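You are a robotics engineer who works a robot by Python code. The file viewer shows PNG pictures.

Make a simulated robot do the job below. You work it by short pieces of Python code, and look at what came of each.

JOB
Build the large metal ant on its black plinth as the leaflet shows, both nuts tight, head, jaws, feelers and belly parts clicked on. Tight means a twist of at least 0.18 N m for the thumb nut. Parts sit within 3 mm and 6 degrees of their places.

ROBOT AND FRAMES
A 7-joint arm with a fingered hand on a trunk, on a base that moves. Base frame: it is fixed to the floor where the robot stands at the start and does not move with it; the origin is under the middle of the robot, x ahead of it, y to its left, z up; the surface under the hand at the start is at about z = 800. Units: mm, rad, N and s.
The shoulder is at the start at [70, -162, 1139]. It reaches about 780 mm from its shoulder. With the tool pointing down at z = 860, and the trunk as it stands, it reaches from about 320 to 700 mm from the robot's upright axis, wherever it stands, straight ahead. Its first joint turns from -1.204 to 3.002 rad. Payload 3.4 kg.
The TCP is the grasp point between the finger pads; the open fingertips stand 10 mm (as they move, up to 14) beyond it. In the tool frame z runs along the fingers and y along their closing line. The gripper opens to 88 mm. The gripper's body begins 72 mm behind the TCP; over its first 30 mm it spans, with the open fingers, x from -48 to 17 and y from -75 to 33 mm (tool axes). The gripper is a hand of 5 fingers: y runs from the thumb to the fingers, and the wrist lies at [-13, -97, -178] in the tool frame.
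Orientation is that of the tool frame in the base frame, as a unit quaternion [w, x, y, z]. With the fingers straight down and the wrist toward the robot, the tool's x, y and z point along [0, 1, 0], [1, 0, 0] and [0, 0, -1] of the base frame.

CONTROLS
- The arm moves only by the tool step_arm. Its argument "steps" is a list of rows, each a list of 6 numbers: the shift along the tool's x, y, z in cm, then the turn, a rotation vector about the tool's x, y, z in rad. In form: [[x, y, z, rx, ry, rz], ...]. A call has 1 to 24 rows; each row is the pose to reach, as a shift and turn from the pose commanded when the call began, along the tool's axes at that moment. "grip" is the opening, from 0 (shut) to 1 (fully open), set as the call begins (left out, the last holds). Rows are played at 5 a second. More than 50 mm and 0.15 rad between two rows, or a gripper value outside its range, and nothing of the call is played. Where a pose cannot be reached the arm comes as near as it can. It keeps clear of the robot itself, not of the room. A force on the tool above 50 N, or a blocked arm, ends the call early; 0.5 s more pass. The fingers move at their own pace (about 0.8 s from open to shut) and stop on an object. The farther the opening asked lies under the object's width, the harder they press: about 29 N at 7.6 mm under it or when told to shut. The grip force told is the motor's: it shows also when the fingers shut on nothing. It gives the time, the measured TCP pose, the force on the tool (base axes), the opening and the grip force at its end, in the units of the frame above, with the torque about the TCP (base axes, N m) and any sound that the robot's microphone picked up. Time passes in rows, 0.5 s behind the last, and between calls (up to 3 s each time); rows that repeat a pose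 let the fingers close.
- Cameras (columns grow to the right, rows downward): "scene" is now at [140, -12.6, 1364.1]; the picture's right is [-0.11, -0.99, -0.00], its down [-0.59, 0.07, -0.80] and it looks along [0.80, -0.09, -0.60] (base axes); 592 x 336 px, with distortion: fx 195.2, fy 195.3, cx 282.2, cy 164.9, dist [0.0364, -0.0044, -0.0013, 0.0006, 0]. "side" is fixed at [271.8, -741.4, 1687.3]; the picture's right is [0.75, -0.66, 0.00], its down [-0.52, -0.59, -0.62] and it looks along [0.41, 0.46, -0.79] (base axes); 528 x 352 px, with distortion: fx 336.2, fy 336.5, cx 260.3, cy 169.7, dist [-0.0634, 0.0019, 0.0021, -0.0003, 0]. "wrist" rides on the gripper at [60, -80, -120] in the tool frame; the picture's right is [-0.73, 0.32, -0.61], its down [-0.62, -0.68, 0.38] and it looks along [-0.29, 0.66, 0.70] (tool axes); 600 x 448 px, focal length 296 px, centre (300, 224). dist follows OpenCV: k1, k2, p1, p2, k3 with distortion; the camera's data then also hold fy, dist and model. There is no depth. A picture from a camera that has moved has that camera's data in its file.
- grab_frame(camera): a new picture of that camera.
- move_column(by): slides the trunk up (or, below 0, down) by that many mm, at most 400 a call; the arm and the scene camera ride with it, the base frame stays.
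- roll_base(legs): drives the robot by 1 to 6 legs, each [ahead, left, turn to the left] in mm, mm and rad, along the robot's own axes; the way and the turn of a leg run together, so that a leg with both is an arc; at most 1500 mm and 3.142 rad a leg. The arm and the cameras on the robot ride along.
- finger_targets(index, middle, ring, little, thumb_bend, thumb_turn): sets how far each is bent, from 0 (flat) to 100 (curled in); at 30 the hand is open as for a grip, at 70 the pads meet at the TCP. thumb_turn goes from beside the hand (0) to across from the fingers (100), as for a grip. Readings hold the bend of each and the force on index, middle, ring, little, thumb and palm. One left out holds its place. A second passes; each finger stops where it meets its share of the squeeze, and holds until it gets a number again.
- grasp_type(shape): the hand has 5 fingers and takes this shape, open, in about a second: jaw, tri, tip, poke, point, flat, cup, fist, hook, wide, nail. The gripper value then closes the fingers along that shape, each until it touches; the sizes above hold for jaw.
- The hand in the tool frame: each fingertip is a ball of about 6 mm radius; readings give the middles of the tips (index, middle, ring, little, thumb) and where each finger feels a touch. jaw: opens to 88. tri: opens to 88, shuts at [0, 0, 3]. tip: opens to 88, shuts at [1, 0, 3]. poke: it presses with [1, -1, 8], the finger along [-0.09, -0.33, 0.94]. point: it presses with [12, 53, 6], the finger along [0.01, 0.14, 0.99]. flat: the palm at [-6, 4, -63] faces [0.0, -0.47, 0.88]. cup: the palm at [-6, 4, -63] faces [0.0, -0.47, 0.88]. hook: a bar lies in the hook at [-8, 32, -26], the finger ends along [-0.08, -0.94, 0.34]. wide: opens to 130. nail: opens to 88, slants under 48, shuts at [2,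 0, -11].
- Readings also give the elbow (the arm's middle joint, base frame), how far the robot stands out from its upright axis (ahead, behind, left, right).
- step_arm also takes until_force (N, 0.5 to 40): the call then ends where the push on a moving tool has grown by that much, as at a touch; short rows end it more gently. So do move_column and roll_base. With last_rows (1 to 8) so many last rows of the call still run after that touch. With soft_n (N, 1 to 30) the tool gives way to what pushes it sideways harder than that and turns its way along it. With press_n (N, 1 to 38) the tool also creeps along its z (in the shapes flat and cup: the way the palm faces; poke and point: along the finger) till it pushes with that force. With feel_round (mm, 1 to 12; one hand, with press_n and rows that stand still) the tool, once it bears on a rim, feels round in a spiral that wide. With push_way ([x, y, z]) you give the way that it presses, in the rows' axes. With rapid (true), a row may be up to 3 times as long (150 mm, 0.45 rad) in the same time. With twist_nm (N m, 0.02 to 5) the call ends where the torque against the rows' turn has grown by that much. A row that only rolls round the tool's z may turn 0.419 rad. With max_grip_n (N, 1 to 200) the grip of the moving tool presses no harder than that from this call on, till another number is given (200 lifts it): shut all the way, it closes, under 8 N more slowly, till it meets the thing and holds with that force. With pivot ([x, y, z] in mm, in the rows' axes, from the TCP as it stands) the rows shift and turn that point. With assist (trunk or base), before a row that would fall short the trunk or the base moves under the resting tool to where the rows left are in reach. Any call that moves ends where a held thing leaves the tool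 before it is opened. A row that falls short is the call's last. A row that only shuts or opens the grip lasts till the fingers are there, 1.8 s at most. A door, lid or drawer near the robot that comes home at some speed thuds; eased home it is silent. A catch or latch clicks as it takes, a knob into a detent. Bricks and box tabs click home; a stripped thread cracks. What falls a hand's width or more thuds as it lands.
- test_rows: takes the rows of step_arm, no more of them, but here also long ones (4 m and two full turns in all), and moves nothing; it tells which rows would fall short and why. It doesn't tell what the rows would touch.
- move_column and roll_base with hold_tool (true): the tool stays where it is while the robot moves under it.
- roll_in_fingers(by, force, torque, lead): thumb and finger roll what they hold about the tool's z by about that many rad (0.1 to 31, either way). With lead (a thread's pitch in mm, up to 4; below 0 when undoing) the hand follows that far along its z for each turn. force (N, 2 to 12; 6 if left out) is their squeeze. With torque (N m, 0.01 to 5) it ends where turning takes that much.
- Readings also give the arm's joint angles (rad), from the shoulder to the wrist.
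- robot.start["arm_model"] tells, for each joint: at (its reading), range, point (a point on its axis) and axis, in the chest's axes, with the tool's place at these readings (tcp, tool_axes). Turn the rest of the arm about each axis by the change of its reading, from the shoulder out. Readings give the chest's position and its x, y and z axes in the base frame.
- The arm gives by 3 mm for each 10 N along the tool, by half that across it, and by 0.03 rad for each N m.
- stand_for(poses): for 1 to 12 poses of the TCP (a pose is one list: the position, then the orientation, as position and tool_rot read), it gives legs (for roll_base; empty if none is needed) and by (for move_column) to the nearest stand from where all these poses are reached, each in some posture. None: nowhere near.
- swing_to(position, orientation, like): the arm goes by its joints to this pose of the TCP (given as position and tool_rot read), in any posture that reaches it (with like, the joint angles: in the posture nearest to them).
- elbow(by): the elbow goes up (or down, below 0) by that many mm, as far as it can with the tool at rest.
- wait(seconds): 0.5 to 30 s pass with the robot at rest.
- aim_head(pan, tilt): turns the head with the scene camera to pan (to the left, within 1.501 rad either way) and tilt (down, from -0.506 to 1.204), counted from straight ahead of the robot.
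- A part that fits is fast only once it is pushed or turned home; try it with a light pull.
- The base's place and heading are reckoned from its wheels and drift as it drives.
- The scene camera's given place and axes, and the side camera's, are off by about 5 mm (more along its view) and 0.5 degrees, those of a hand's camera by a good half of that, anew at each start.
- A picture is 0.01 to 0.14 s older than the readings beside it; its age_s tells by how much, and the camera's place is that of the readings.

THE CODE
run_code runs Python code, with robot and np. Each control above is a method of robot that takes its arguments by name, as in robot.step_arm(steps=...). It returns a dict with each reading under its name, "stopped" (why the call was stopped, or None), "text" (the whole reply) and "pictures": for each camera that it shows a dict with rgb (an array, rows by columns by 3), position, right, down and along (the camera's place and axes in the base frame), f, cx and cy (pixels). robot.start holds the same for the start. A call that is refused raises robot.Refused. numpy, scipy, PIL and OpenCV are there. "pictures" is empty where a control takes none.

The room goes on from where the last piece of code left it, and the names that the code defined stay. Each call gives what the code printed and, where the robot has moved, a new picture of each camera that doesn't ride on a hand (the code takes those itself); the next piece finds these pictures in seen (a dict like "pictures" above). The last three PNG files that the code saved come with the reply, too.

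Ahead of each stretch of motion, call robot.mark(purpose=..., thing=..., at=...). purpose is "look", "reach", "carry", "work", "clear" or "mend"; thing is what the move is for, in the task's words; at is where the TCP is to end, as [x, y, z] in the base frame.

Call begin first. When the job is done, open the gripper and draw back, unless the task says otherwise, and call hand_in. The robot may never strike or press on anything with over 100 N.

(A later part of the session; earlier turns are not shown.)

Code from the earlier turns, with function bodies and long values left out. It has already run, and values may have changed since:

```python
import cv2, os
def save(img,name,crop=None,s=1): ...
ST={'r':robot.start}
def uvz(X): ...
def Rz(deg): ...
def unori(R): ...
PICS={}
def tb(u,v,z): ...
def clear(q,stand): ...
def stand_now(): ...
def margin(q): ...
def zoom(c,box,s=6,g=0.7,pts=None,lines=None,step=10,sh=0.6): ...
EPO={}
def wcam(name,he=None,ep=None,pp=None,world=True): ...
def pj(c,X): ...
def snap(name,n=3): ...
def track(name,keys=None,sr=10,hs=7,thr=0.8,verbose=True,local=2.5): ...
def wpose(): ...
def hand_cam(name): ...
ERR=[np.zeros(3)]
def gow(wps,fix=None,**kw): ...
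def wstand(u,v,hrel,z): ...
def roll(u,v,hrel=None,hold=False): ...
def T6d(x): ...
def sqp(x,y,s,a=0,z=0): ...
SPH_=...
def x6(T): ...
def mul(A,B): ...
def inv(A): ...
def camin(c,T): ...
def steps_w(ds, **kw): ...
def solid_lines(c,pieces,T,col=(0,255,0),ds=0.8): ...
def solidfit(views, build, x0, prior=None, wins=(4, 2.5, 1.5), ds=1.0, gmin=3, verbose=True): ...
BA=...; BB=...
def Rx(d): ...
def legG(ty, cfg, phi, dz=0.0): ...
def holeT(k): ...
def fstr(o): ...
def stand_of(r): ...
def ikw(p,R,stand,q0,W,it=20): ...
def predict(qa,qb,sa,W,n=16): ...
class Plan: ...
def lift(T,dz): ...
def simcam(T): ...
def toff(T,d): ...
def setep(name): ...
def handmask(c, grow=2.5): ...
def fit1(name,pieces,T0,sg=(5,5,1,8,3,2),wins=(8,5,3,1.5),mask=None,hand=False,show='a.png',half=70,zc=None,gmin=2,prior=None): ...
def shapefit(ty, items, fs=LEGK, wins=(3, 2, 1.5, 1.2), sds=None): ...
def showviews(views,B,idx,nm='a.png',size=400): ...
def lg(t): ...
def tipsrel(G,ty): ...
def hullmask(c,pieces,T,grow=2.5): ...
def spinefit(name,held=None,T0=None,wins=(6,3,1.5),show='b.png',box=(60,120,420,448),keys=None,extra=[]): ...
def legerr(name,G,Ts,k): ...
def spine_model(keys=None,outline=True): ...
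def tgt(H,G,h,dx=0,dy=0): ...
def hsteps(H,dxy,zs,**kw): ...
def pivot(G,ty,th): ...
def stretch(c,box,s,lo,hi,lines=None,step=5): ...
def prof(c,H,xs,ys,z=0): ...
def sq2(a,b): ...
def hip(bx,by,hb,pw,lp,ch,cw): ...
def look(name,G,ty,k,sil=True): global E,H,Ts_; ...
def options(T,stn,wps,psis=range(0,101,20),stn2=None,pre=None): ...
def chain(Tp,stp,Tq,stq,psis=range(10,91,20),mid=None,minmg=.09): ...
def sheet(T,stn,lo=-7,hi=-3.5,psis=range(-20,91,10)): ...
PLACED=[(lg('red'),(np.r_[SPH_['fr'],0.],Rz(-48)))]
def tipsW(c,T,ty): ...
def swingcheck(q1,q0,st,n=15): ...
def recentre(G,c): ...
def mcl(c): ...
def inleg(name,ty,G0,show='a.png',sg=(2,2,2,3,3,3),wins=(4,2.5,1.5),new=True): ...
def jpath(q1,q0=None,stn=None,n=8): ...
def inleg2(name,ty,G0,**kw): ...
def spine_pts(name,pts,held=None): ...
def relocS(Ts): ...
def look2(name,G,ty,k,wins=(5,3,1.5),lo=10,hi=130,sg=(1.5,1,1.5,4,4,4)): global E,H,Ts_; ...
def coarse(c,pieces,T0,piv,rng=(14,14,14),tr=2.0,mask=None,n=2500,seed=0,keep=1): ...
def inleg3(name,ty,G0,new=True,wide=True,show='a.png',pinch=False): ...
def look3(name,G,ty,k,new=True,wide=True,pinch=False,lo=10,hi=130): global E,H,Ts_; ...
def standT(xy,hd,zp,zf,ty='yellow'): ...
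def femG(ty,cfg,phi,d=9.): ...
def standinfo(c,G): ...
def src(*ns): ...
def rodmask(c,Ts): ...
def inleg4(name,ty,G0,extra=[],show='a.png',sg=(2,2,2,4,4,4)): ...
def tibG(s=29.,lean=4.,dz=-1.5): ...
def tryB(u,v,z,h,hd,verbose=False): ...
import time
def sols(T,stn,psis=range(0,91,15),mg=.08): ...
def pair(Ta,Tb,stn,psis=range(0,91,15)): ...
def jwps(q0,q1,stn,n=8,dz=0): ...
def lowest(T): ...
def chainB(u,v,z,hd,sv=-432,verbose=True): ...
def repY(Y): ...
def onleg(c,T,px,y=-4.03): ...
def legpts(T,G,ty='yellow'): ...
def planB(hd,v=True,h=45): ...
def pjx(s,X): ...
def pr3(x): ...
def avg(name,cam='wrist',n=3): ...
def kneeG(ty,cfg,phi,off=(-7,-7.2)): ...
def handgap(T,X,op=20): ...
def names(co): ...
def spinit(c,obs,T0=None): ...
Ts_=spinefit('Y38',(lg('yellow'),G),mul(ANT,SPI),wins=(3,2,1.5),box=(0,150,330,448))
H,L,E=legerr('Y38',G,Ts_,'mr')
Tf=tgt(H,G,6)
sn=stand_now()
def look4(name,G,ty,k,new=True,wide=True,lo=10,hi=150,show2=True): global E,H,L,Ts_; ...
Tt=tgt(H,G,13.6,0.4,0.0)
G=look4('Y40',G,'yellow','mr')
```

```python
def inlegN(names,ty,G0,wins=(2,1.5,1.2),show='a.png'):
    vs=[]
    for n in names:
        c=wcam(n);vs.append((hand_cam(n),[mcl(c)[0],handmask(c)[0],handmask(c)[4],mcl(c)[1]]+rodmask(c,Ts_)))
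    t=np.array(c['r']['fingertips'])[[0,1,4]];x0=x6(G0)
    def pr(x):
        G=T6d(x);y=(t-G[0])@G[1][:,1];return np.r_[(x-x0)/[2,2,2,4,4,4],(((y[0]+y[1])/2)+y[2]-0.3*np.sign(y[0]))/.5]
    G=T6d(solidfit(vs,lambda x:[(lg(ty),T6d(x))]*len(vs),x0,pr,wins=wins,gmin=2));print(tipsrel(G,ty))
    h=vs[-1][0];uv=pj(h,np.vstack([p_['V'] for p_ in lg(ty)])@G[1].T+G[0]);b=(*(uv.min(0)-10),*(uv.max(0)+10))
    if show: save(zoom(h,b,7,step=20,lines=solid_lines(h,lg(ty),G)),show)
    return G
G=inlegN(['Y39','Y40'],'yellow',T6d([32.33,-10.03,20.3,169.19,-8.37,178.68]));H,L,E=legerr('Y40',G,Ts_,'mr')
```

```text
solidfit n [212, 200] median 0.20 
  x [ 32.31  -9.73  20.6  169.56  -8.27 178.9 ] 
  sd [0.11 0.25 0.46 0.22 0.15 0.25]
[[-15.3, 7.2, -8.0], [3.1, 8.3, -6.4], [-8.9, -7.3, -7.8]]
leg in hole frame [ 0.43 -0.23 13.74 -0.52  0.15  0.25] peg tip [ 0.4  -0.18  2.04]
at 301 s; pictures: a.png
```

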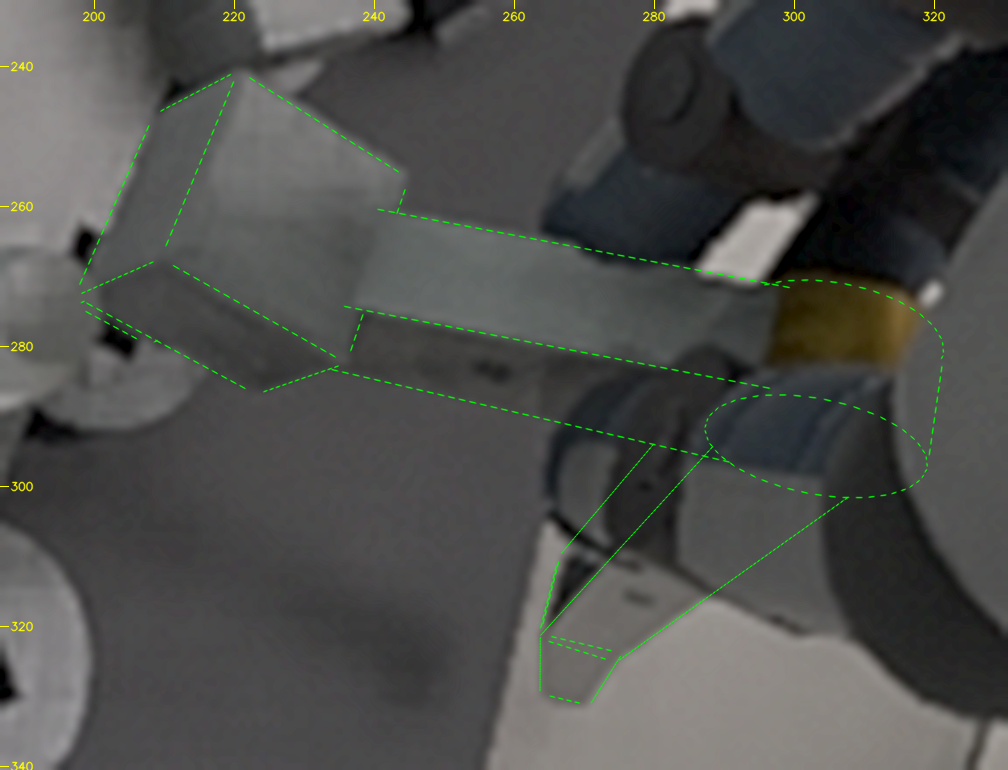

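```python
r=hsteps(H,(0,0),[1.2,2.5,3.8,5.2])
c=snap('Y41');Ts_=spinefit('Y41',(lg('yellow'),G),Ts_,wins=(4,2,1.5),show=None);G2=inlegN(['Y41'],'yellow',G,wins=(3,2,1.5));H,L,E=legerr('Y41',G2,Ts_,'mr')
```

```text
t 302.0 F [-1.0, -0.7, -0.4] T [-0.02, 0.01, -0.02] w 2.1 ff 13.3 [9.1, 5.3, 0.1, 0.0, 14.7, 0.1] q [-0.726, 2.073, -0.449, 1.494, -1.26, 1.098, -0.719]
   > touch: [[10.7, -1.0, 3.2], [-8.0, 3.2, 3.5], -, -, [2.7, -7.0, 2.3]]
   moved [ 0.32 -0.89 -6.2 ] world [647.93 -11.78 880.1 ] [-92.71   2.7   -7.94] clear 73
edgefit n 449 median 0.18 x [698.85  -1.54 846.07 -81.83   0.14  -0.08] sd [0.04 0.06 0.17 0.03 0.09 0.23]
solidfit n [197] median 0.20 
  x [ 32.24  -9.06  21.18 170.41  -8.03 178.14] 
  sd [0.15 0.37 0.57 0.37 0.2  0.4 ]
[[-15.4, 7.9, -8.4], [2.8, 8.0, -6.0], [-10.2, -7.5, -8.1]]
leg in hole frame [ 0.    0.64  8.17 -1.38 -0.17 -0.38] peg tip [ 0.03  0.56 -3.53]
at 302 s; pictures: scene, side, a.png
```

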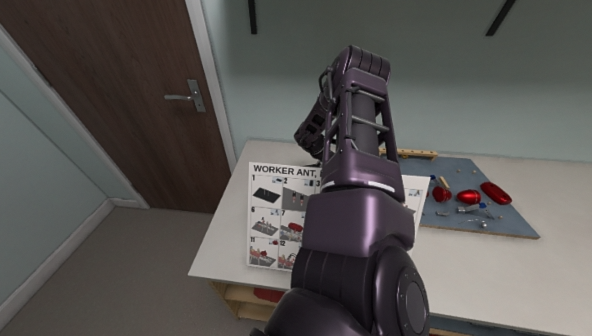

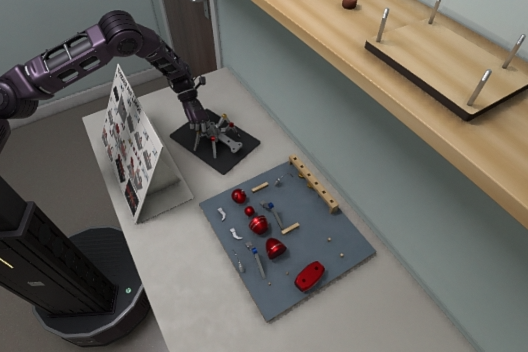

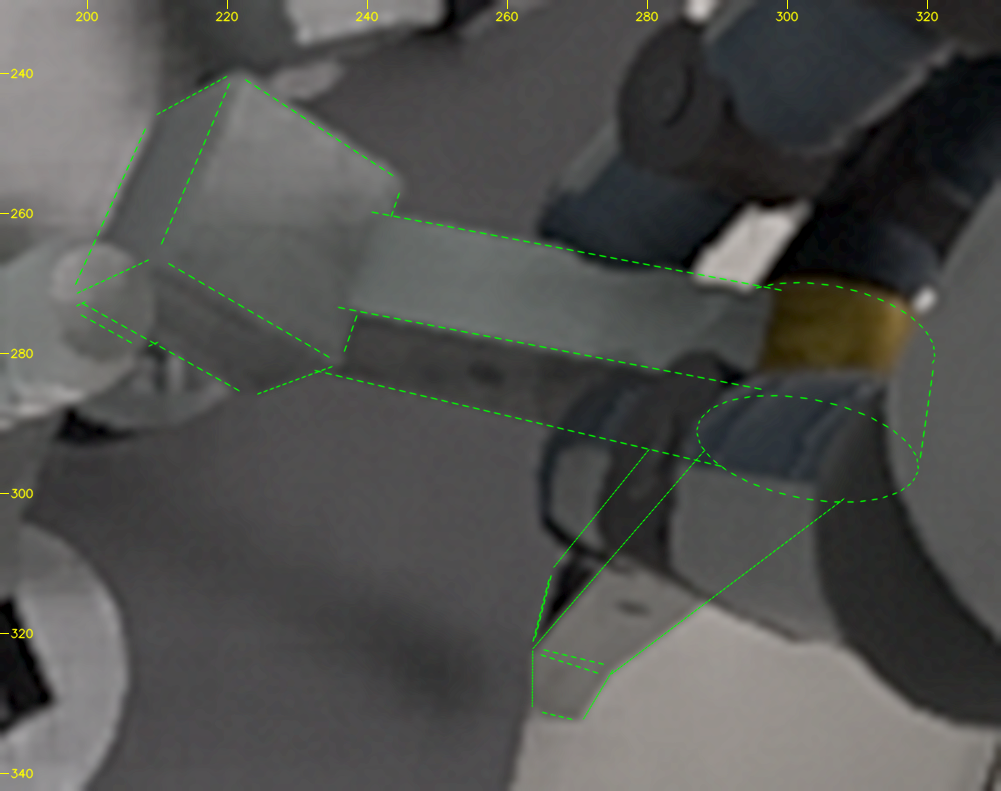

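```python
r=hsteps(H,(0,0),[2.5,5,7.2,9.0],until_force=5)
c=snap('Y42');Ts_=spinefit('Y42',(lg('yellow'),G),Ts_,wins=(4,2,1.5),show=None);G2=inlegN(['Y42'],'yellow',G2,wins=(3,2,1.5));H,L,E=legerr('Y42',G2,Ts_,'mr')
```

```text
t 303.4 F [0.2, 0.1, -1.5] T [0.01, 0.02, 0.03] w 1.9 ff 13.0 [8.3, 6.1, 0.0, 0.1, 14.6, 0.0] q [-0.742, 2.068, -0.436, 1.492, -1.265, 1.093, -0.71]
   > touch: [[9.1, 1.5, 2.9], [-7.1, 3.0, 3.2], -, -, [2.1, -7.0, 2.9]]
   > stopped in row 4: the force on the tool changed by as much as was asked; the commanded pose now lies on the row's line, as far along as the tool got
   moved [-1.02  0.68 -3.1 ] world [646.91 -11.11 877.  ] [-92.71   2.7   -7.94] clear 71
edgefit n 447 median 0.19 x [699.49  -1.68 847.17 -81.17   0.11  -0.04] sd [0.04 0.06 0.16 0.03 0.09 0.22]
solidfit n [220] median 0.26 
  x [ 32.67  -7.04  20.94 173.02  -8.95 176.71] 
  sd [0.14 0.33 0.51 0.34 0.21 0.36]
[[-15.1, 7.4, -7.3], [-0.4, 8.5, -5.4], [-9.4, -7.3, -6.7]]
leg in hole frame [ 1.47  1.4   4.27 -4.6   0.8  -1.46] peg tip [ 1.28  1.12 -7.43]
at 303 s; pictures: scene, side, a.png
```

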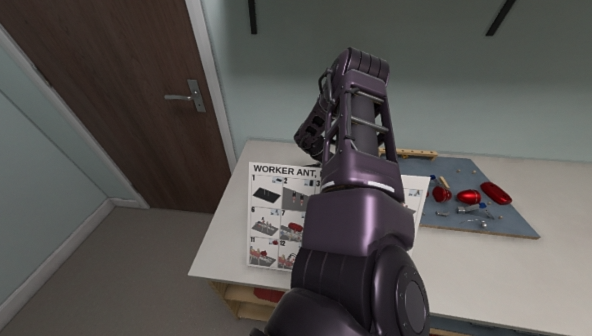

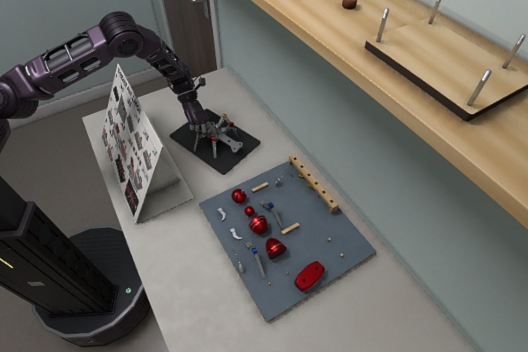

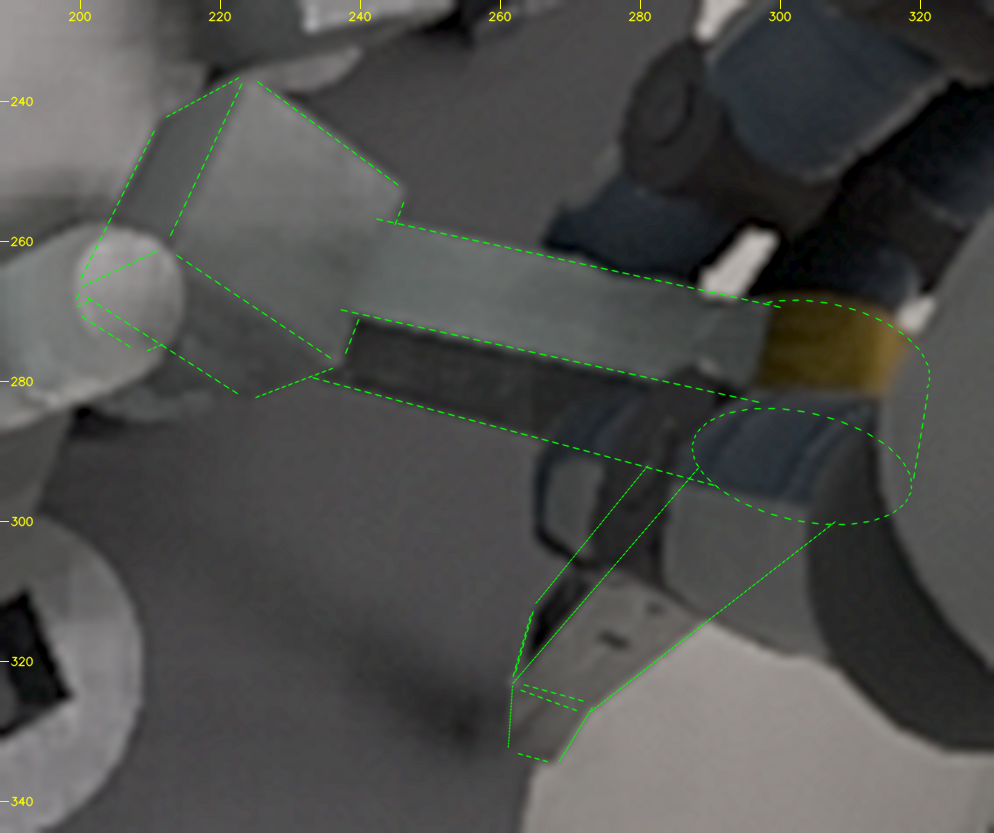

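```python
p,R=wpose();Rr=Rz(3.2);piv=H[0]
p1=piv+Rr@(p-piv)-H[1]@np.array([0.3,0.3,0]);R1=Rr@R
ERR[0]=np.zeros(3);r=gow([(p1+[0,0,-1],R1),(p1+[0,0,-6.3],R1)],v=2.2,w=0.03,acc=1,until_force=6)
c=snap('Y43');Ts_=spinefit('Y43',(lg('yellow'),G),Ts_,wins=(4,2,1.5),show=None);G2=inlegN(['Y43'],'yellow',G2,wins=(4,3,2,1.5));H,L,E=legerr('Y43',G2,Ts_,'mr')
```

```text
t 304.7 F [-1.6, 0.8, 2.1] T [0.03, -0.03, 0.03] w 2.2 ff 13.1 [8.5, 5.4, 0.1, 0.0, 14.4, 0.1] q [-0.759, 2.065, -0.433, 1.506, -1.312, 1.059, -0.719]
   > touch: [[9.1, 1.4, 3.4], [-6.3, 3.8, 2.9], -, -, [2.4, -6.5, 2.9]]
   world [647.55 -12.89 870.8 ] [-89.25   2.8   -8.13] err [-0.   -0.41  0.1 ] psi 18 clear 66
edgefit n 439 median 0.21 x [699.15  -1.61 847.17 -80.94   0.07   0.2 ] sd [0.04 0.07 0.15 0.03 0.09 0.22]
solidfit n [207] median 0.25 
  x [ 32.61  -6.87  20.87 172.99  -8.36 176.8 ] 
  sd [0.16 0.39 0.55 0.39 0.21 0.41]
[[-14.9, 7.2, -7.7], [-0.3, 8.3, -5.8], [-9.2, -7.4, -7.0]]
leg in hole frame [ 1.01  1.69 -1.86 -1.37 -0.25 -1.34] peg tip [  1.05   1.42 -13.56]
at 305 s; pictures: scene, side, a.png
```

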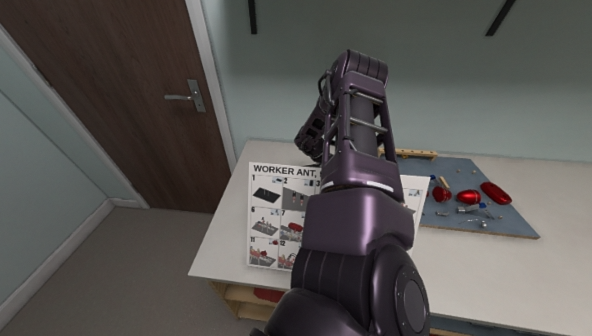

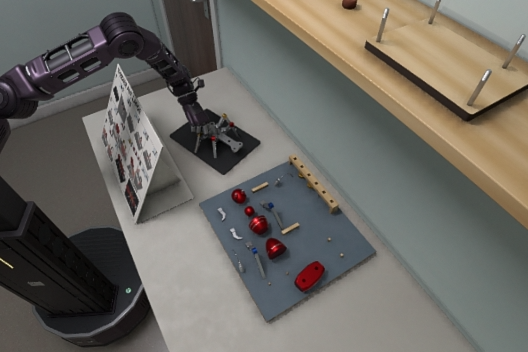

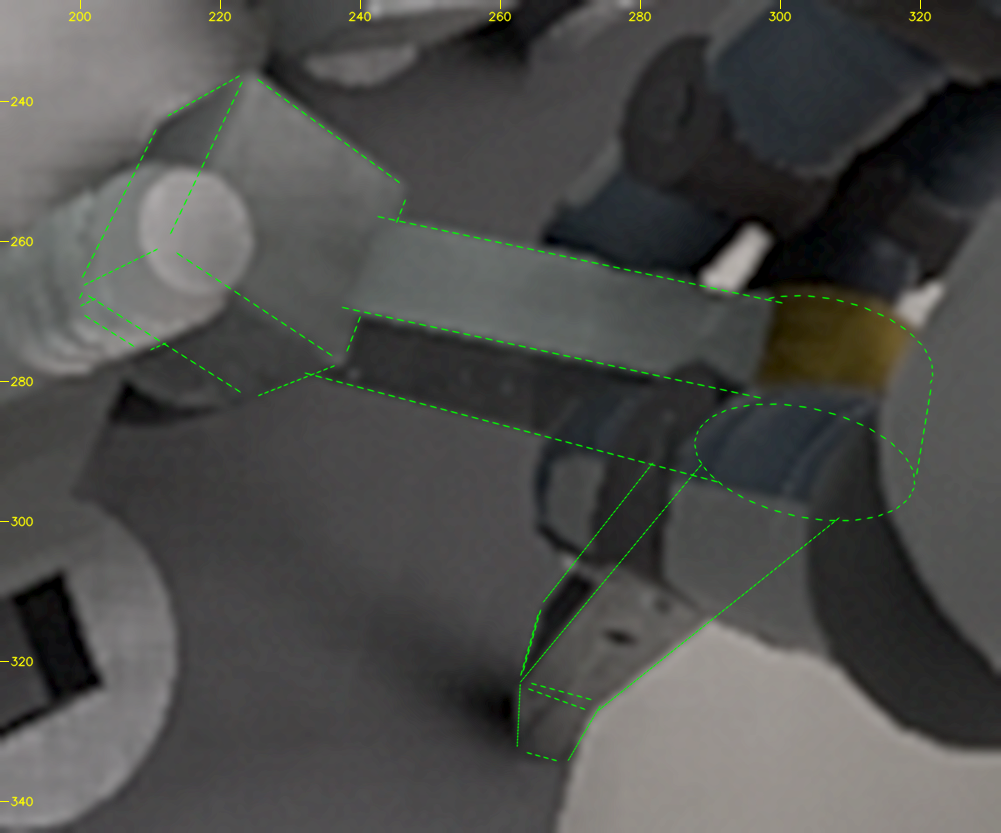

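```python
p,R=wpose();robot.mark(purpose='clear',thing='second yellow-knee leg',at=[float(a) for a in p+[0,0,70]])
up_=-R[:,2]*0.5+np.array([0,0,0.5])
r=steps_w([np.zeros(3),np.zeros(3),up_*10,up_*28,up_*52,up_*72],grip=0.38)
PLACED.append((lg('yellow'),(np.r_[SPH_['mr'],0.],Rz(-90))))
c=snap('Y44');Ts_=spinefit('Y44',None,Ts_,wins=(4,2,1.5),show=None)
Lf=fit1('Y44',lg('yellow'),mul(Ts_,PLACED[-1][1]),sg=(1,1,2,2,3,3),wins=(3,2,1.5),mask=handmask(c)+rodmask(c,Ts_))
print(x6(mul(inv(mul(Ts_,PLACED[-1][1])),Lf)))
save(zoom(c,(0,60,420,448),2.4,step=50),'b.png')
```

```text
t 307.2 F [0.0, -0.5, -0.3] T [0.01, 0.02, 0.02] w 32.9 ff 0.1 [0.0, 0.0, 0.0, 0.1, 0.1, 0.0] q [-0.501, 2.182, -0.609, 1.574, -1.234, 1.131, -0.819]
   moved [ 3.63  2.89 69.8 ] world [651.19 -10.01 940.6 ] [-89.38   2.58  -8.13] clear 101
edgefit n 529 median 0.17 x [698.58  -1.34 846.68 -81.13   0.25  -0.72] sd [0.05 0.06 0.21 0.04 0.13 0.34]
solidfit n [385] median 0.22 
  x [ 676.53   -5.69  844.95 -171.91   -0.22    0.82] 
  sd [0.23 0.26 0.54 0.23 0.17 0.27]
[ 0.53  0.9  -2.01 -0.78  0.51  1.06]
at 307 s; pictures: scene, side, a.png, b.png
```

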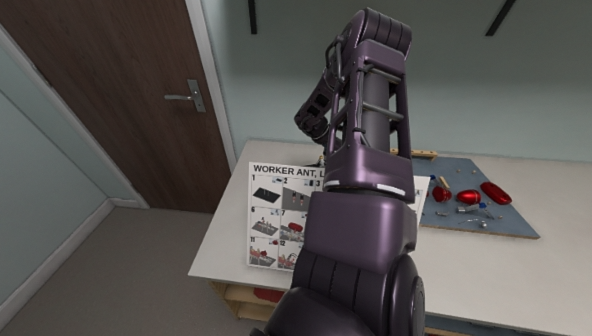

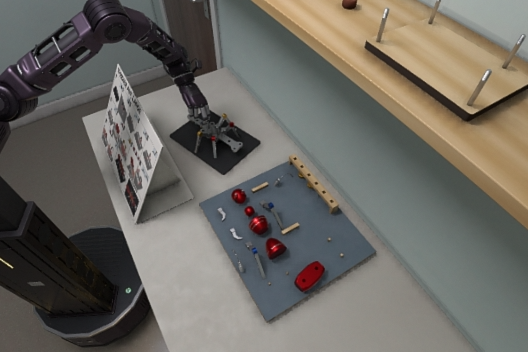

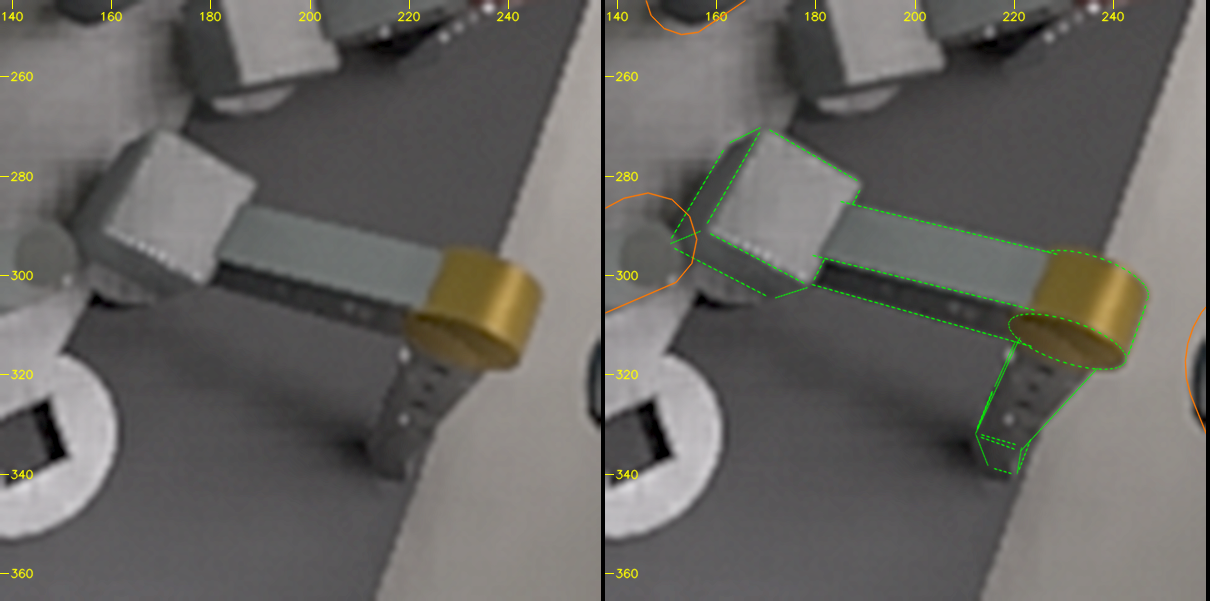

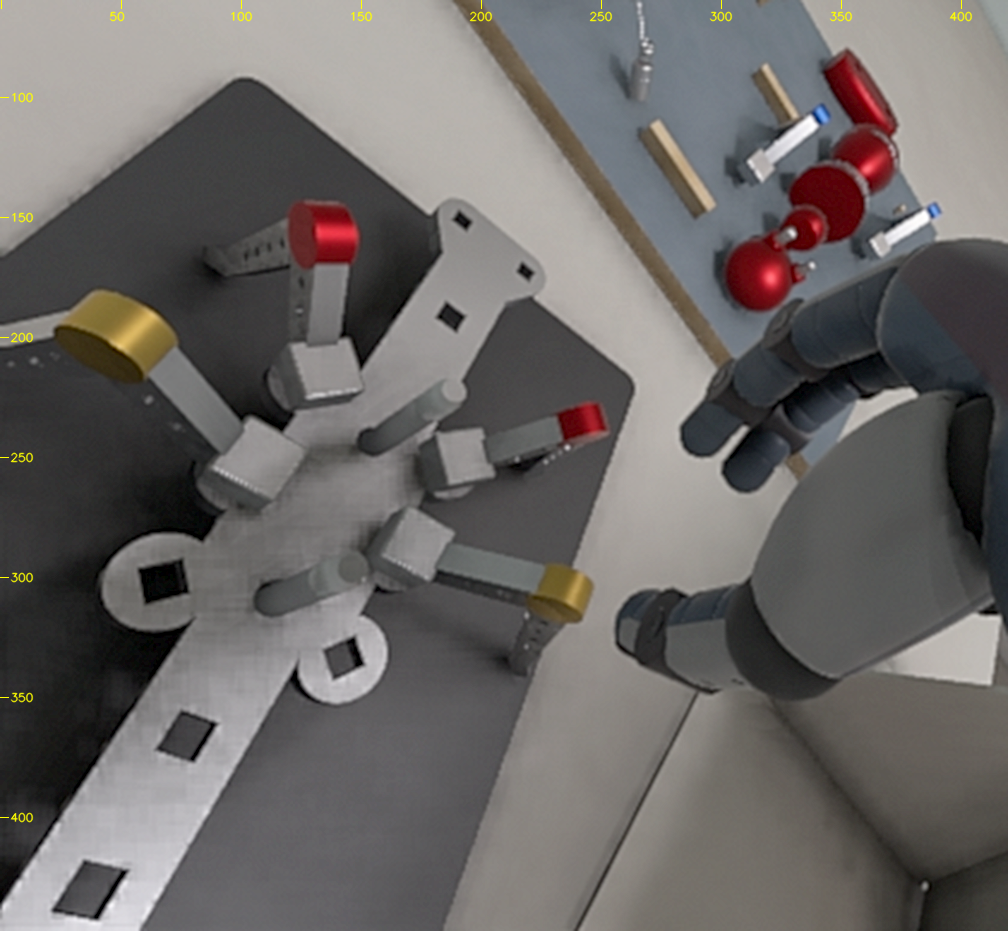

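```python
def symG(ty,cfg,phi,d=5.3):
    b=np.array([-0.25,0,-0.97]);G=legG(ty,cfg,phi,0);return (G[0]+b*d,G[1])
def robust(T,stn,psis=range(0,61,10),lo=-9,hi=9,cmin=25):
    o=[(margin(q),ps,q) for ps,q in sols(T,stn,psis,mg=.03) if q[1]>1.0 and q[0]<1.2 and lo<q[4]+q[6]<hi and clear(q,stn)>cmin]
    return max(o,key=lambda a:a[0]) if o else (0,None,None)
def scan(T,vs,zs=(1114,1180),u=22,**kw):
    o=[(robust(T,wstand(u,v,64,z),**kw),v,z) for v in vs for z in zs];o.sort(key=lambda a:-a[0][0]);return [(round(a[0][0],2),a[1],a[2],a[0][1],None if a[0][2] is None else a[0][2][4:].round(1).tolist()) for a in o[:3]]
t0=time.time()
for k,cfg in (('hr','R'),('hl','L'),('hr','L'),('hl','R')):
    for phi in (-20,-10,0,10):
        T=mul(holeT(k),symG('blue',cfg,phi));print(k,cfg,phi,unori(T[1]).round(),scan(T,(-100,0,100,200,300),lo=-5.6,hi=1))
for nm,Lp in (('A',BA),('B',BB)):
  for cfg in 'RL':
    for phi in (-20,-10,0):
        T=mul(Lp,symG('blue',cfg,phi));print(nm,cfg,phi,unori(T[1]).round(),scan(T,(-450,-350,-250,-150,-50),lo=-5.6,hi=1))
print(time.time()-t0)
```

```text
hr R -20 [-124.   -0.   20.] [(0.48, 300, 1180, 10, [-1.4, 0.9, 0.2]), (0.34, 300, 1114, 20, [-1.5, 1.1, 0.1]), (0.32, 200, 1180, 20, [-1.3, 1.1, 0.3])]
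hr R -10 [-124.   -0.   10.] [(0.5, 300, 1180, 10, [-1.2, 0.9, -0.2]), (0.35, 300, 1114, 10, [-1.1, 1.0, -0.3]), (0.31, 200, 1180, 20, [-1.2, 1.1, -0.0])]
hr R 0 [-124.   -0.    0.] [(0.4, 300, 1180, 10, [-1.0, 1.0, -0.5]), (0.33, 300, 1114, 10, [-0.9, 1.1, -0.6]), (0.25, 200, 1114, 10, [-0.8, 1.2, -0.5])]
hr R 10 [-124.   -0.  -10.] [(0.32, 300, 1180, 0, [-0.6, 1.1, -0.9]), (0.26, 300, 1114, 0, [-0.6, 1.2, -0.9]), (0.18, 200, 1180, 10, [-0.7, 1.2, -0.7])]
hl L -20 [-40.  -0. -20.] [(0.49, 300, 1180, 30, [-1.8, 0.9, -1.5]), (0.48, 300, 1114, 20, [-1.6, 0.8, -1.6]), (0.37, 200, 1114, 20, [-1.5, 1.0, -1.5])]
hl L -10 [-40.  -0. -10.] [(0.65, 300, 1180, 30, [-1.9, 0.8, -1.3]), (0.54, 300, 1114, 30, [-1.8, 0.8, -1.4]), (0.48, 200, 1114, 30, [-1.7, 0.9, -1.3])]
hl L 0 [-40.  -0.   0.] [(0.68, 300, 1180, 40, [-2.1, 0.7, -1.2]), (0.56, 300, 1114, 40, [-2.0, 0.8, -1.3]), (0.56, 200, 1180, 40, [-2.0, 0.9, -1.1])]
hl L 10 [-40.  -0.  10.] [(0.63, 200, 1180, 30, [-2.2, 0.6, -0.7]), (0.58, 200, 1114, 40, [-2.1, 0.7, -1.0]), (0.57, 300, 1180, 50, [-2.3, 0.7, -1.2])]
hr L -20 [ 56.  -0. -20.] [(0, -100, 1114, None, None), (0, -100, 1180, None, None), (0, 0, 1114, None, None)]
hr L -10 [ 56.  -0. -10.] [(0, -100, 1114, None, None), (0, -100, 1180, None, None), (0, 0, 1114, None, None)]
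hr L 0 [56. -0.  0.] [(0.55, 300, 1180, 0, [-2.2, -0.8, -2.4]), (0.53, 200, 1180, 10, [-2.1, -0.6, -2.5]), (0.53, 100, 1180, 30, [-2.3, -0.2, -2.2])]
hr L 10 [56. -0. 10.] [(0.58, 200, 1180, 0, [-2.2, -0.8, -2.2]), (0.52, 100, 1180, 10, [-2.1, -0.6, -2.1]), (0.43, 200, 1114, 10, [-2.4, -0.8, -2.0])]
hl R -20 [140.  -0.  20.] [(0, -100, 1114, None, None), (0, -100, 1180, None, None), (0, 0, 1114, None, None)]
hl R -10 [140.  -0.  10.] [(0, -100, 1114, None, None), (0, -100, 1180, None, None), (0, 0, 1114, None, None)]
hl R 0 [140.  -0.   0.] [(0, -100, 1114, None, None), (0, -100, 1180, None, None), (0, 0, 1114, None, None)]
hl R 10 [140.  -0. -10.] [(0, -100, 1114, None, None), (0, -100, 1180, None, None), (0, 0, 1114, None, None)]
A R -20 [-6.  1.  2.] [(0.67, -350, 1114, 50, [-2.2, 0.7, -1.5]), (0.66, -50, 1180, 0, [-1.4, -0.4, -2.2]), (0.65, -250, 1114, 60, [-2.2, 0.7, -1.8])]
A R -10 [-6.  1. -8.] [(0.63, -250, 1114, 50, [-2.2, 0.8, -1.6]), (0.54, -50, 1180, 40, [-2.3, 0.3, -1.9]), (0.53, -350, 1114, 40, [-2.1, 0.8, -1.4])]
A R 0 [ -6.   1. -18.] [(0.57, -150, 1114, 50, [-2.3, 0.8, -1.8]), (0.56, -250, 1114, 40, [-2.2, 0.9, -1.6]), (0.51, -250, 1180, 30, [-2.3, 0.8, -1.3])]
A L -20 [174.  -1.  -2.] [(0, -450, 1114, None, None), (0, -450, 1180, None, None), (0, -350, 1114, None, None)]
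A L -10 [174.  -1.   8.] [(0, -450, 1114, None, None), (0, -450, 1180, None, None), (0, -350, 1114, None, None)]
A L 0 [174.  -1.  18.] [(0, -450, 1114, None, None), (0, -450, 1180, None, None), (0, -350, 1114, None, None)]
B R -20 [-19.   4.   2.] [(0.32, -450, 1180, 30, [-2.5, 1.0, -0.4]), (0.31, -50, 1114, 0, [-1.2, -0.5, -2.5]), (0.29, -450, 1114, 30, [-2.4, 1.0, -0.5])]
B R -10 [-19.   4.  -8.] [(0.3, -450, 1114, 30, [-2.2, 1.0, -0.7]), (0.28, -350, 1180, 30, [-2.6, 1.1, -0.7]), (0.27, -450, 1180, 30, [-2.3, 1.1, -0.6])]
B R 0 [-19.   4. -18.] [(0.37, -350, 1180, 20, [-2.4, 1.0, -0.7]), (0.29, -350, 1114, 30, [-2.2, 1.1, -0.9]), (0.26, -450, 1114, 30, [-2.0, 1.1, -0.9])]
B L -20 [161.  -4.  -2.] [(0.26, -350, 1180, 10, [-0.0, 1.2, 0.2]), (0.21, -250, 1180, 0, [0.0, 1.2, -0.1]), (0.17, -350, 1114, 10, [-0.0, 1.2, 0.2])]
B L -10 [161.  -4.   8.] [(0.2, -250, 1180, 0, [-0.1, 1.2, 0.1]), (0.19, -350, 1180, 10, [-0.2, 1.2, 0.4]), (0.13, -350, 1114, 0, [0.0, 1.3, 0.3])]
B L 0 [161.  -4.  18.] [(0.16, -250, 1180, 0, [-0.2, 1.3, 0.3]), (0.12, -150, 1180, 0, [-0.3, 1.3, 0.2]), (0.09, -250, 1114, 0, [-0.2, 1.3, 0.3])]
4.489867448806763
at 307 s; pictures: none, as the robot has not moved
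```

```python
GA=symG('blue','R',-14);Tg=mul(BA,GA);Tpre=(Tg[0]-Tg[1][:,2]*40,Tg[1]);Hh=holeT('hr');Tt=tgt(Hh,inv(GA),14);q0=np.array(ST['r']['joint angles']);print(uvz(Tg[0]),unori(Tg[1]),uvz(Tt[0]),unori(Tt[1]))
for v in (-150,-60,30):
    print('--',v);P=Plan(q0,stand_now()).stand(v).go([Tpre]).go([Tg])
    rel_=Tt[0]+[0,0,72]-tb(22,300,0)+tb(22,v,0)
    P.go([(Tg[0]+[0,0,70],Tg[1]),(rel_,Tt[1])]).stand(300).go([Tt])
```

```text
[ 692.04 -247.    864.45] [-5.7   0.63 -4.03] [612.58 167.84 889.45] [-123.72   -0.     14.  ]
-- -150
stand    ok clr  98 mg 0.28 |q6| 1.13 [-0.5   2.18 -0.61  1.57 -1.23  1.13 -0.82] psi 18 clr 112 [ 642. -213.  945.] [-89.   3.  -8.]
go       ok clr  98 mg 0.10 |q6| 0.27 [ 0.13  2.05 -1.31  1.71 -2.76  0.27 -0.94] psi 21 clr 157 [ 691. -244.  904.] [-6.  1. -4.]
go       ok clr 158 mg 0.10 |q6| 0.27 [ 0.29  1.93 -1.43  1.64 -2.76  0.32 -1.03] psi 26 clr 172 [ 692. -247.  864.] [-6.  1. -4.]
go       ok clr 105 mg 0.10 |q6| 0.27 [ 0.13  2.09 -1.    1.77 -1.46  1.31 -0.08] psi 35 clr 124 [ 613. -282.  961.] [-124.   -0.   14.]
stand    ok clr  64 mg 0.10 |q6| 1.31 [ 0.13  2.09 -1.    1.77 -1.46  1.31 -0.08] psi 35 clr 71 [613. 168. 961.] [-124.   -0.   14.]
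go       ok clr  49 mg 0.10 |q6| 1.26 [ 0.06  1.9  -1.    1.69 -1.57  1.26  0.01] psi 36 clr 49 [613. 168. 889.] [-124.   -0.   14.]
-- -60
stand    ok clr  99 mg 0.28 |q6| 1.13 [-0.5   2.18 -0.61  1.57 -1.23  1.13 -0.82] psi 18 clr 99 [ 642. -123.  945.] [-89.   3.  -8.]
go       ok clr  72 mg 0.10 |q6| 0.09 [ 0.56  2.07 -1.73  1.55 -2.76  0.09 -1.15] psi 24 clr 157 [ 691. -244.  904.] [-6.  1. -4.]
go       ok clr 157 mg 0.10 |q6| 0.09 [ 0.78  1.98 -1.91  1.48 -2.76  0.13 -1.22] psi 28 clr 166 [ 692. -247.  864.] [-6.  1. -4.]
go       ok clr  65 mg 0.10 |q6| 0.08 [ 0.13  2.09 -1.    1.77 -1.46  1.31 -0.08] psi 35 clr 80 [ 613. -192.  961.] [-124.   -0.   14.]
stand    ok clr  64 mg 0.10 |q6| 1.31 [ 0.13  2.09 -1.    1.77 -1.46  1.31 -0.08] psi 35 clr 71 [613. 168. 961.] [-124.   -0.   14.]
go       ok clr  49 mg 0.10 |q6| 1.26 [ 0.06  1.9  -1.    1.69 -1.57  1.26  0.01] psi 36 clr 49 [613. 168. 889.] [-124.   -0.   14.]
-- 30
stand    ok clr 101 mg 0.28 |q6| 1.13 [-0.5   2.18 -0.61  1.57 -1.23  1.13 -0.82] psi 18 clr 101 [642. -33. 945.] [-89.   3.  -8.]
go       ok clr  61 mg 0.10 |q6| 0.01 [ 0.82  2.07 -2.05  1.28 -2.76 -0.17 -1.25] psi 23 clr 148 [ 691. -244.  904.] [-6.  1. -4.]
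go       ok clr 137 mg 0.10 |q6| 0.14 [ 1.04  2.01 -2.23  1.2  -2.76 -0.14 -1.31] psi 25 clr 137 [ 692. -247.  864.] [-6.  1. -4.]
go       ok clr  45 mg 0.10 |q6| 0.03 [ 0.13  2.09 -1.    1.77 -1.46  1.31 -0.08] psi 35 clr 64 [ 613. -102.  961.] [-124.   -0.   14.]
stand    ok clr  65 mg 0.10 |q6| 1.31 [ 0.13  2.09 -1.    1.77 -1.46  1.31 -0.08] psi 35 clr 71 [613. 168. 961.] [-124.   -0.   14.]
go       ok clr  49 mg 0.10 |q6| 1.26 [ 0.06  1.9  -1.    1.69 -1.57  1.26  0.01] psi 36 clr 49 [613. 168. 889.] [-124.   -0.   14.]
at 307 s; pictures: none, as the robot has not moved
```

```python
for v in (-220,-290):
    print('--',v);P=Plan(q0,stand_now()).stand(v).go([Tpre]).go([Tg])
    rel_=Tt[0]+[0,0,72]-tb(22,300,0)+tb(22,v,0)
    P.go([(Tg[0]+[0,0,70],Tg[1]),(rel_,Tt[1])]);P.copy().stand(300).go([Tt]);P.elbow(10).stand(300).go([Tt])
print(uvz(rel_))
```

```text
-- -220
stand    ok clr  98 mg 0.28 |q6| 1.13 [-0.5   2.18 -0.61  1.57 -1.23  1.13 -0.82] psi 18 clr 147 [ 642. -283.  945.] [-89.   3.  -8.]
go       ok clr 128 mg 0.26 |q6| 0.37 [-0.19  2.07 -0.96  1.76 -2.6   0.37 -0.95] psi 20 clr 157 [ 691. -244.  904.] [-6.  1. -4.]
go       ok clr 158 mg 0.20 |q6| 0.38 [-0.2   1.94 -0.93  1.69 -2.67  0.43 -0.96] psi 24 clr 172 [ 692. -247.  864.] [-6.  1. -4.]
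go       ok clr 141 mg 0.20 |q6| 0.35 [-0.13  2.18 -0.95  1.77 -1.32  1.13 -0.12] psi 22 clr 177 [ 613. -352.  961.] [-124.    0.   14.]
stand    ok clr  64 mg 0.29 |q6| 1.13 [-0.13  2.18 -0.95  1.77 -1.32  1.13 -0.12] psi 22 clr 71 [613. 168. 961.] [-124.    0.   14.]
go       ok clr  54 mg 0.29 |q6| 1.09 [-0.25  1.99 -0.86  1.69 -1.45  1.09  0.  ] psi 24 clr 54 [613. 168. 889.] [-124.   -0.   14.]
elb+11   ok clr 177 mg 0.30 |q6| 0.96 [-0.32  2.27 -0.94  1.77 -1.17  0.96 -0.18] psi 10 clr 177 [ 613. -352.  961.] [-124.    0.   14.]
stand    ok clr  64 mg 0.30 |q6| 0.96 [-0.32  2.27 -0.94  1.77 -1.17  0.96 -0.18] psi 10 clr 70 [613. 168. 961.] [-124.    0.   14.]
go       ok clr  57 mg 0.30 |q6| 0.91 [-0.51  2.1  -0.8   1.69 -1.29  0.91 -0.04] psi 11 clr 57 [613. 168. 889.] [-124.   -0.   14.]
-- -290
stand    ok clr  98 mg 0.28 |q6| 1.13 [-0.5   2.18 -0.61  1.57 -1.23  1.13 -0.82] psi 18 clr 196 [ 642. -353.  945.] [-89.   3.  -8.]
go       ok clr 157 mg 0.29 |q6| 0.46 [-0.46  2.11 -0.62  1.75 -2.39  0.46 -1.02] psi 22 clr 157 [ 691. -244.  904.] [-6.  1. -4.]
go       ok clr 157 mg 0.39 |q6| 0.47 [-0.55  1.98 -0.51  1.69 -2.47  0.53 -1.03] psi 27 clr 172 [ 692. -247.  864.] [-6.  1. -4.]
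go       ok clr 155 mg 0.31 |q6| 0.44 [-0.16  2.2  -0.94  1.77 -1.3   1.1  -0.13] psi 20 clr 237 [ 613. -422.  961.] [-124.    0.   14.]
stand    ok clr  65 mg 0.31 |q6| 1.10 [-0.16  2.2  -0.94  1.77 -1.3   1.1  -0.13] psi 20 clr 71 [613. 168. 961.] [-124.    0.   14.]
go       ok clr  54 mg 0.32 |q6| 1.07 [-0.29  2.01 -0.85  1.69 -1.42  1.07 -0.  ] psi 22 clr 54 [613. 168. 889.] [-124.   -0.   14.]
elb+8    ok clr 237 mg 0.30 |q6| 0.96 [-0.32  2.27 -0.94  1.77 -1.17  0.96 -0.18] psi 10 clr 237 [ 613. -422.  961.] [-124.    0.   14.]
stand    ok clr  65 mg 0.30 |q6| 0.96 [-0.32  2.27 -0.94  1.77 -1.17  0.96 -0.18] psi 10 clr 70 [613. 168. 961.] [-124.    0.   14.]
go       ok clr  57 mg 0.30 |q6| 0.91 [-0.51  2.1  -0.8   1.69 -1.29  0.91 -0.04] psi 11 clr 57 [613. 168. 889.] [-124.   -0.   14.]
[ 612.58 -422.16  961.45]
at 307 s; pictures: none, as the robot has not moved
```

```python
robot.mark(purpose='reach',thing='blue-knee leg',at=[float(a) for a in Tg[0]])
r=roll(22,-220)
c=snap('B1');f_=track('B1');setep('B1')
r=gow([(Tg[0]-Tg[1][:,2]*45,Tg[1])],v=35,w=0.13)
c=snap('B2');f_=track('B2');setep('B2');c=wcam('B2')
save(zoom(c,(60,130,400,400),3,step=20,lines=solid_lines(c,lg('blue'),BA)),'a.png')
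c=wcam('B1');save(zoom(c,(0,0,600,448),1.8,step=50,lines=solid_lines(c,lg('blue'),BA)+solid_lines(c,lg('blue'),BB)),'b.png')
```

```text
t 310.1 F [0.2, 0.5, -0.2] T [0.0, 0.0, 0.01] w 32.9 ff 0.0 [0.0, 0.0, 0.0, 0.0, 0.0, 0.0] q [-0.503, 2.18, -0.609, 1.573, -1.234, 1.133, -0.819]
stand uv [  13.29 -219.55 1178.  ] hrel 63.46941293154882 elbow [413.4, -341.0, 1310.6]
   world [ 580.96 -394.08  940.4 ] [ 644.03 -279.36  940.4 ] [-89.26   2.57  -8.13] stand [  21.27 -220.85   64.83 1178.  ]
track B1 5 of 6 ep [ 6.47 10.17] 0.83 rms 0.71 ['j2a', 'j2t', 'st2a', 'st2b', 'st2c']
ep [6.01 9.98] 0.93
t 313.2 F [-0.3, 0.2, -0.5] T [0.01, -0.02, 0.02] w 32.9 ff 0.0 [0.0, 0.0, 0.1, 0.1, 0.1, 0.1] q [-0.154, 2.089, -0.976, 1.768, -2.566, 0.372, -1.0]
   world [ 634.95 -365.98  909.5 ] [-5.62  0.64 -4.1 ] err [1.02 1.99 0.16] psi 21 clear 152
track B2 14 of 14 ep [6.05 9.52] 1.0 rms 0.66 ['rack_h1', 'rack_h2', 'rack_h3', 'rack_h4', 'pinF', 'st1a', 'st1b', 'st1c', 'rackFL', 'nut1', 'nut2', 'bA1', 'bA2', 'st2c']
ep [6.06 9.53] 0.99
at 313 s; pictures: scene, side, a.png, b.png
```

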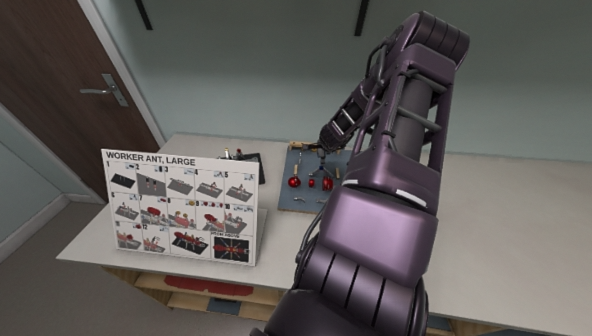

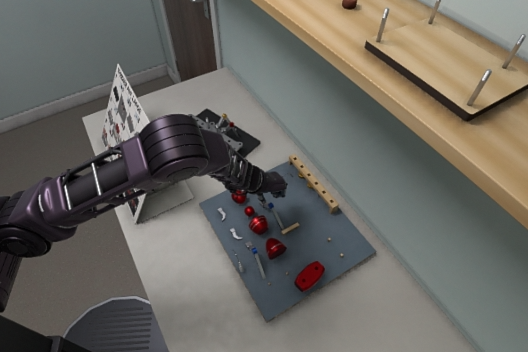

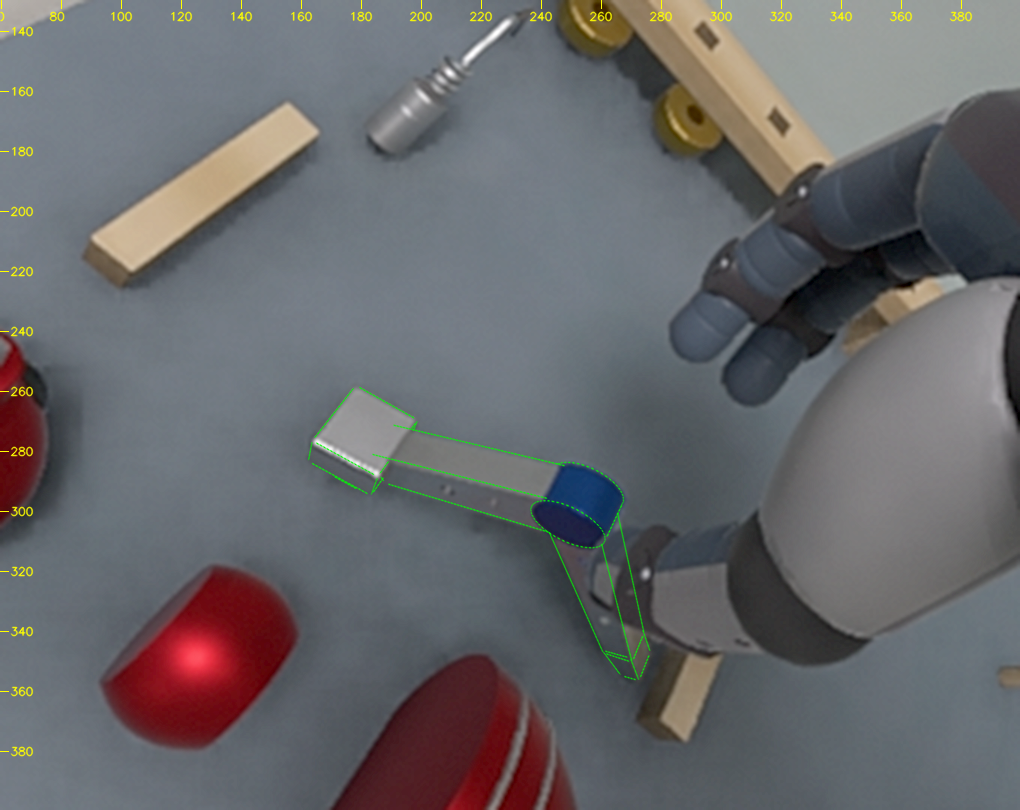

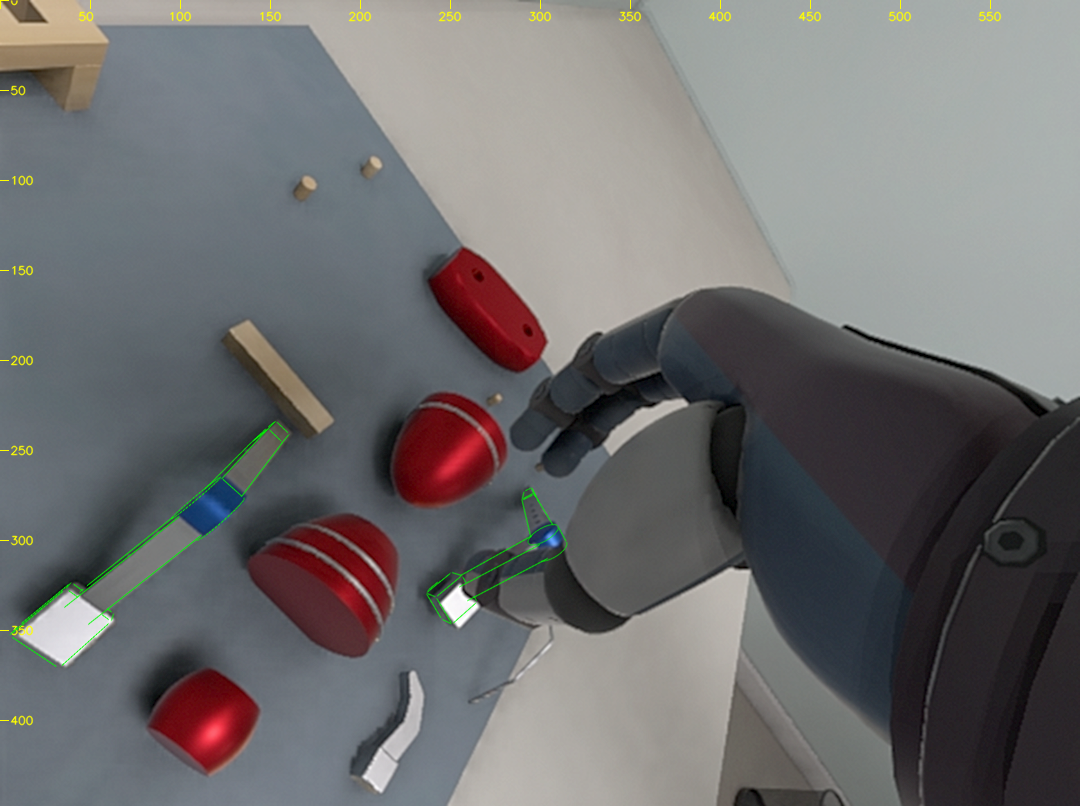

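```python
def seen_list(T,ty='blue'):
    out=[]
    for n in PICS:
        if n not in EPO or 'r' not in PICS[n]: continue
        try: c=wcam(n)
        except Exception: continue
        X=np.array([(0,0,6),(46,0,30),(87,0,-37)])@T[1].T+T[0];Xc=(X-c['position'])@c['M']
        if Xc[:,2].min()<40: continue
        uv=pj(c,X)
        if uv.min()<10 or uv[:,0].max()>590 or uv[:,1].max()>438: continue
        hid=sum(any(cv2.pointPolygonTest(np.array(m,np.float32),(float(a),float(b)),False)>0 for m in handmask(c)) for a,b in uv)
        if hid<=1: out.append((n,EPO[n],int(Xc[:,2].mean()),hid,camin(c,T).round().tolist()))
    return out
for T in (BA,BB):
    for a in seen_list(T):
        if a[2]<330: print(a)
    print()
```

```text
('T7', 3, 231, 0, [188.0, -98.0, 174.0])
('G5i', 3, 203, 0, [80.0, -88.0, 203.0])
('R1', 5, 189, 0, [40.0, 7.0, 217.0])
('R5', 5, 250, 0, [18.0, -9.0, 269.0])
('Y1', 8, 195, 0, [161.0, -56.0, 195.0])
('Y6', 8, 228, 0, [252.0, -64.0, 148.0])
('Y24', 10, 323, 1, [371.0, -179.0, 14.0])
('Y25', 10, 329, 1, [373.0, -179.0, 21.0])
('B1', 12, 184, 0, [43.0, 16.0, 221.0])
('B2', 12, 206, 1, [27.0, -81.0, 204.0])

('G4', 3, 323, 0, [413.0, -34.0, 15.0])
('G4b', 3, 302, 0, [406.0, -26.0, -15.0])
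('G4c', 3, 307, 0, [410.0, -27.0, -18.0])
('G4d', 3, 314, 0, [411.0, -26.0, -6.0])
('G5h', 3, 325, 0, [405.0, -33.0, 63.0])
('R1', 5, 250, 1, [-70.0, 96.0, 246.0])
('R5', 5, 302, 1, [-87.0, 74.0, 297.0])
('Y22', 10, 290, 0, [326.0, 10.0, 86.0])
('Y23', 10, 251, 1, [300.0, 1.0, 54.0])
('Y24', 10, 237, 1, [294.0, -0.0, 37.0])
('Y25', 10, 243, 0, [296.0, 0.0, 45.0])
('Y26', 10, 248, 0, [299.0, 1.0, 51.0])
('Y27', 10, 231, 1, [280.0, -2.0, 50.0])
('Y28', 10, 243, 0, [291.0, -5.0, 49.0])
('Y29', 10, 228, 0, [281.0, -6.0, 34.0])
('Y30', 10, 229, 0, [282.0, -7.0, 32.0])
('Y31', 10, 238, 0, [286.0, -7.0, 48.0])
('Y35', 10, 193, 0, [79.0, -136.0, 144.0])
('Y36', 10, 168, 0, [81.0, -132.0, 107.0])
('Y37', 10, 170, 0, [82.0, -134.0, 109.0])
('B1', 12, 284, 1, [-69.0, 105.0, 250.0])
at 313 s; pictures: none, as the robot has not moved
```

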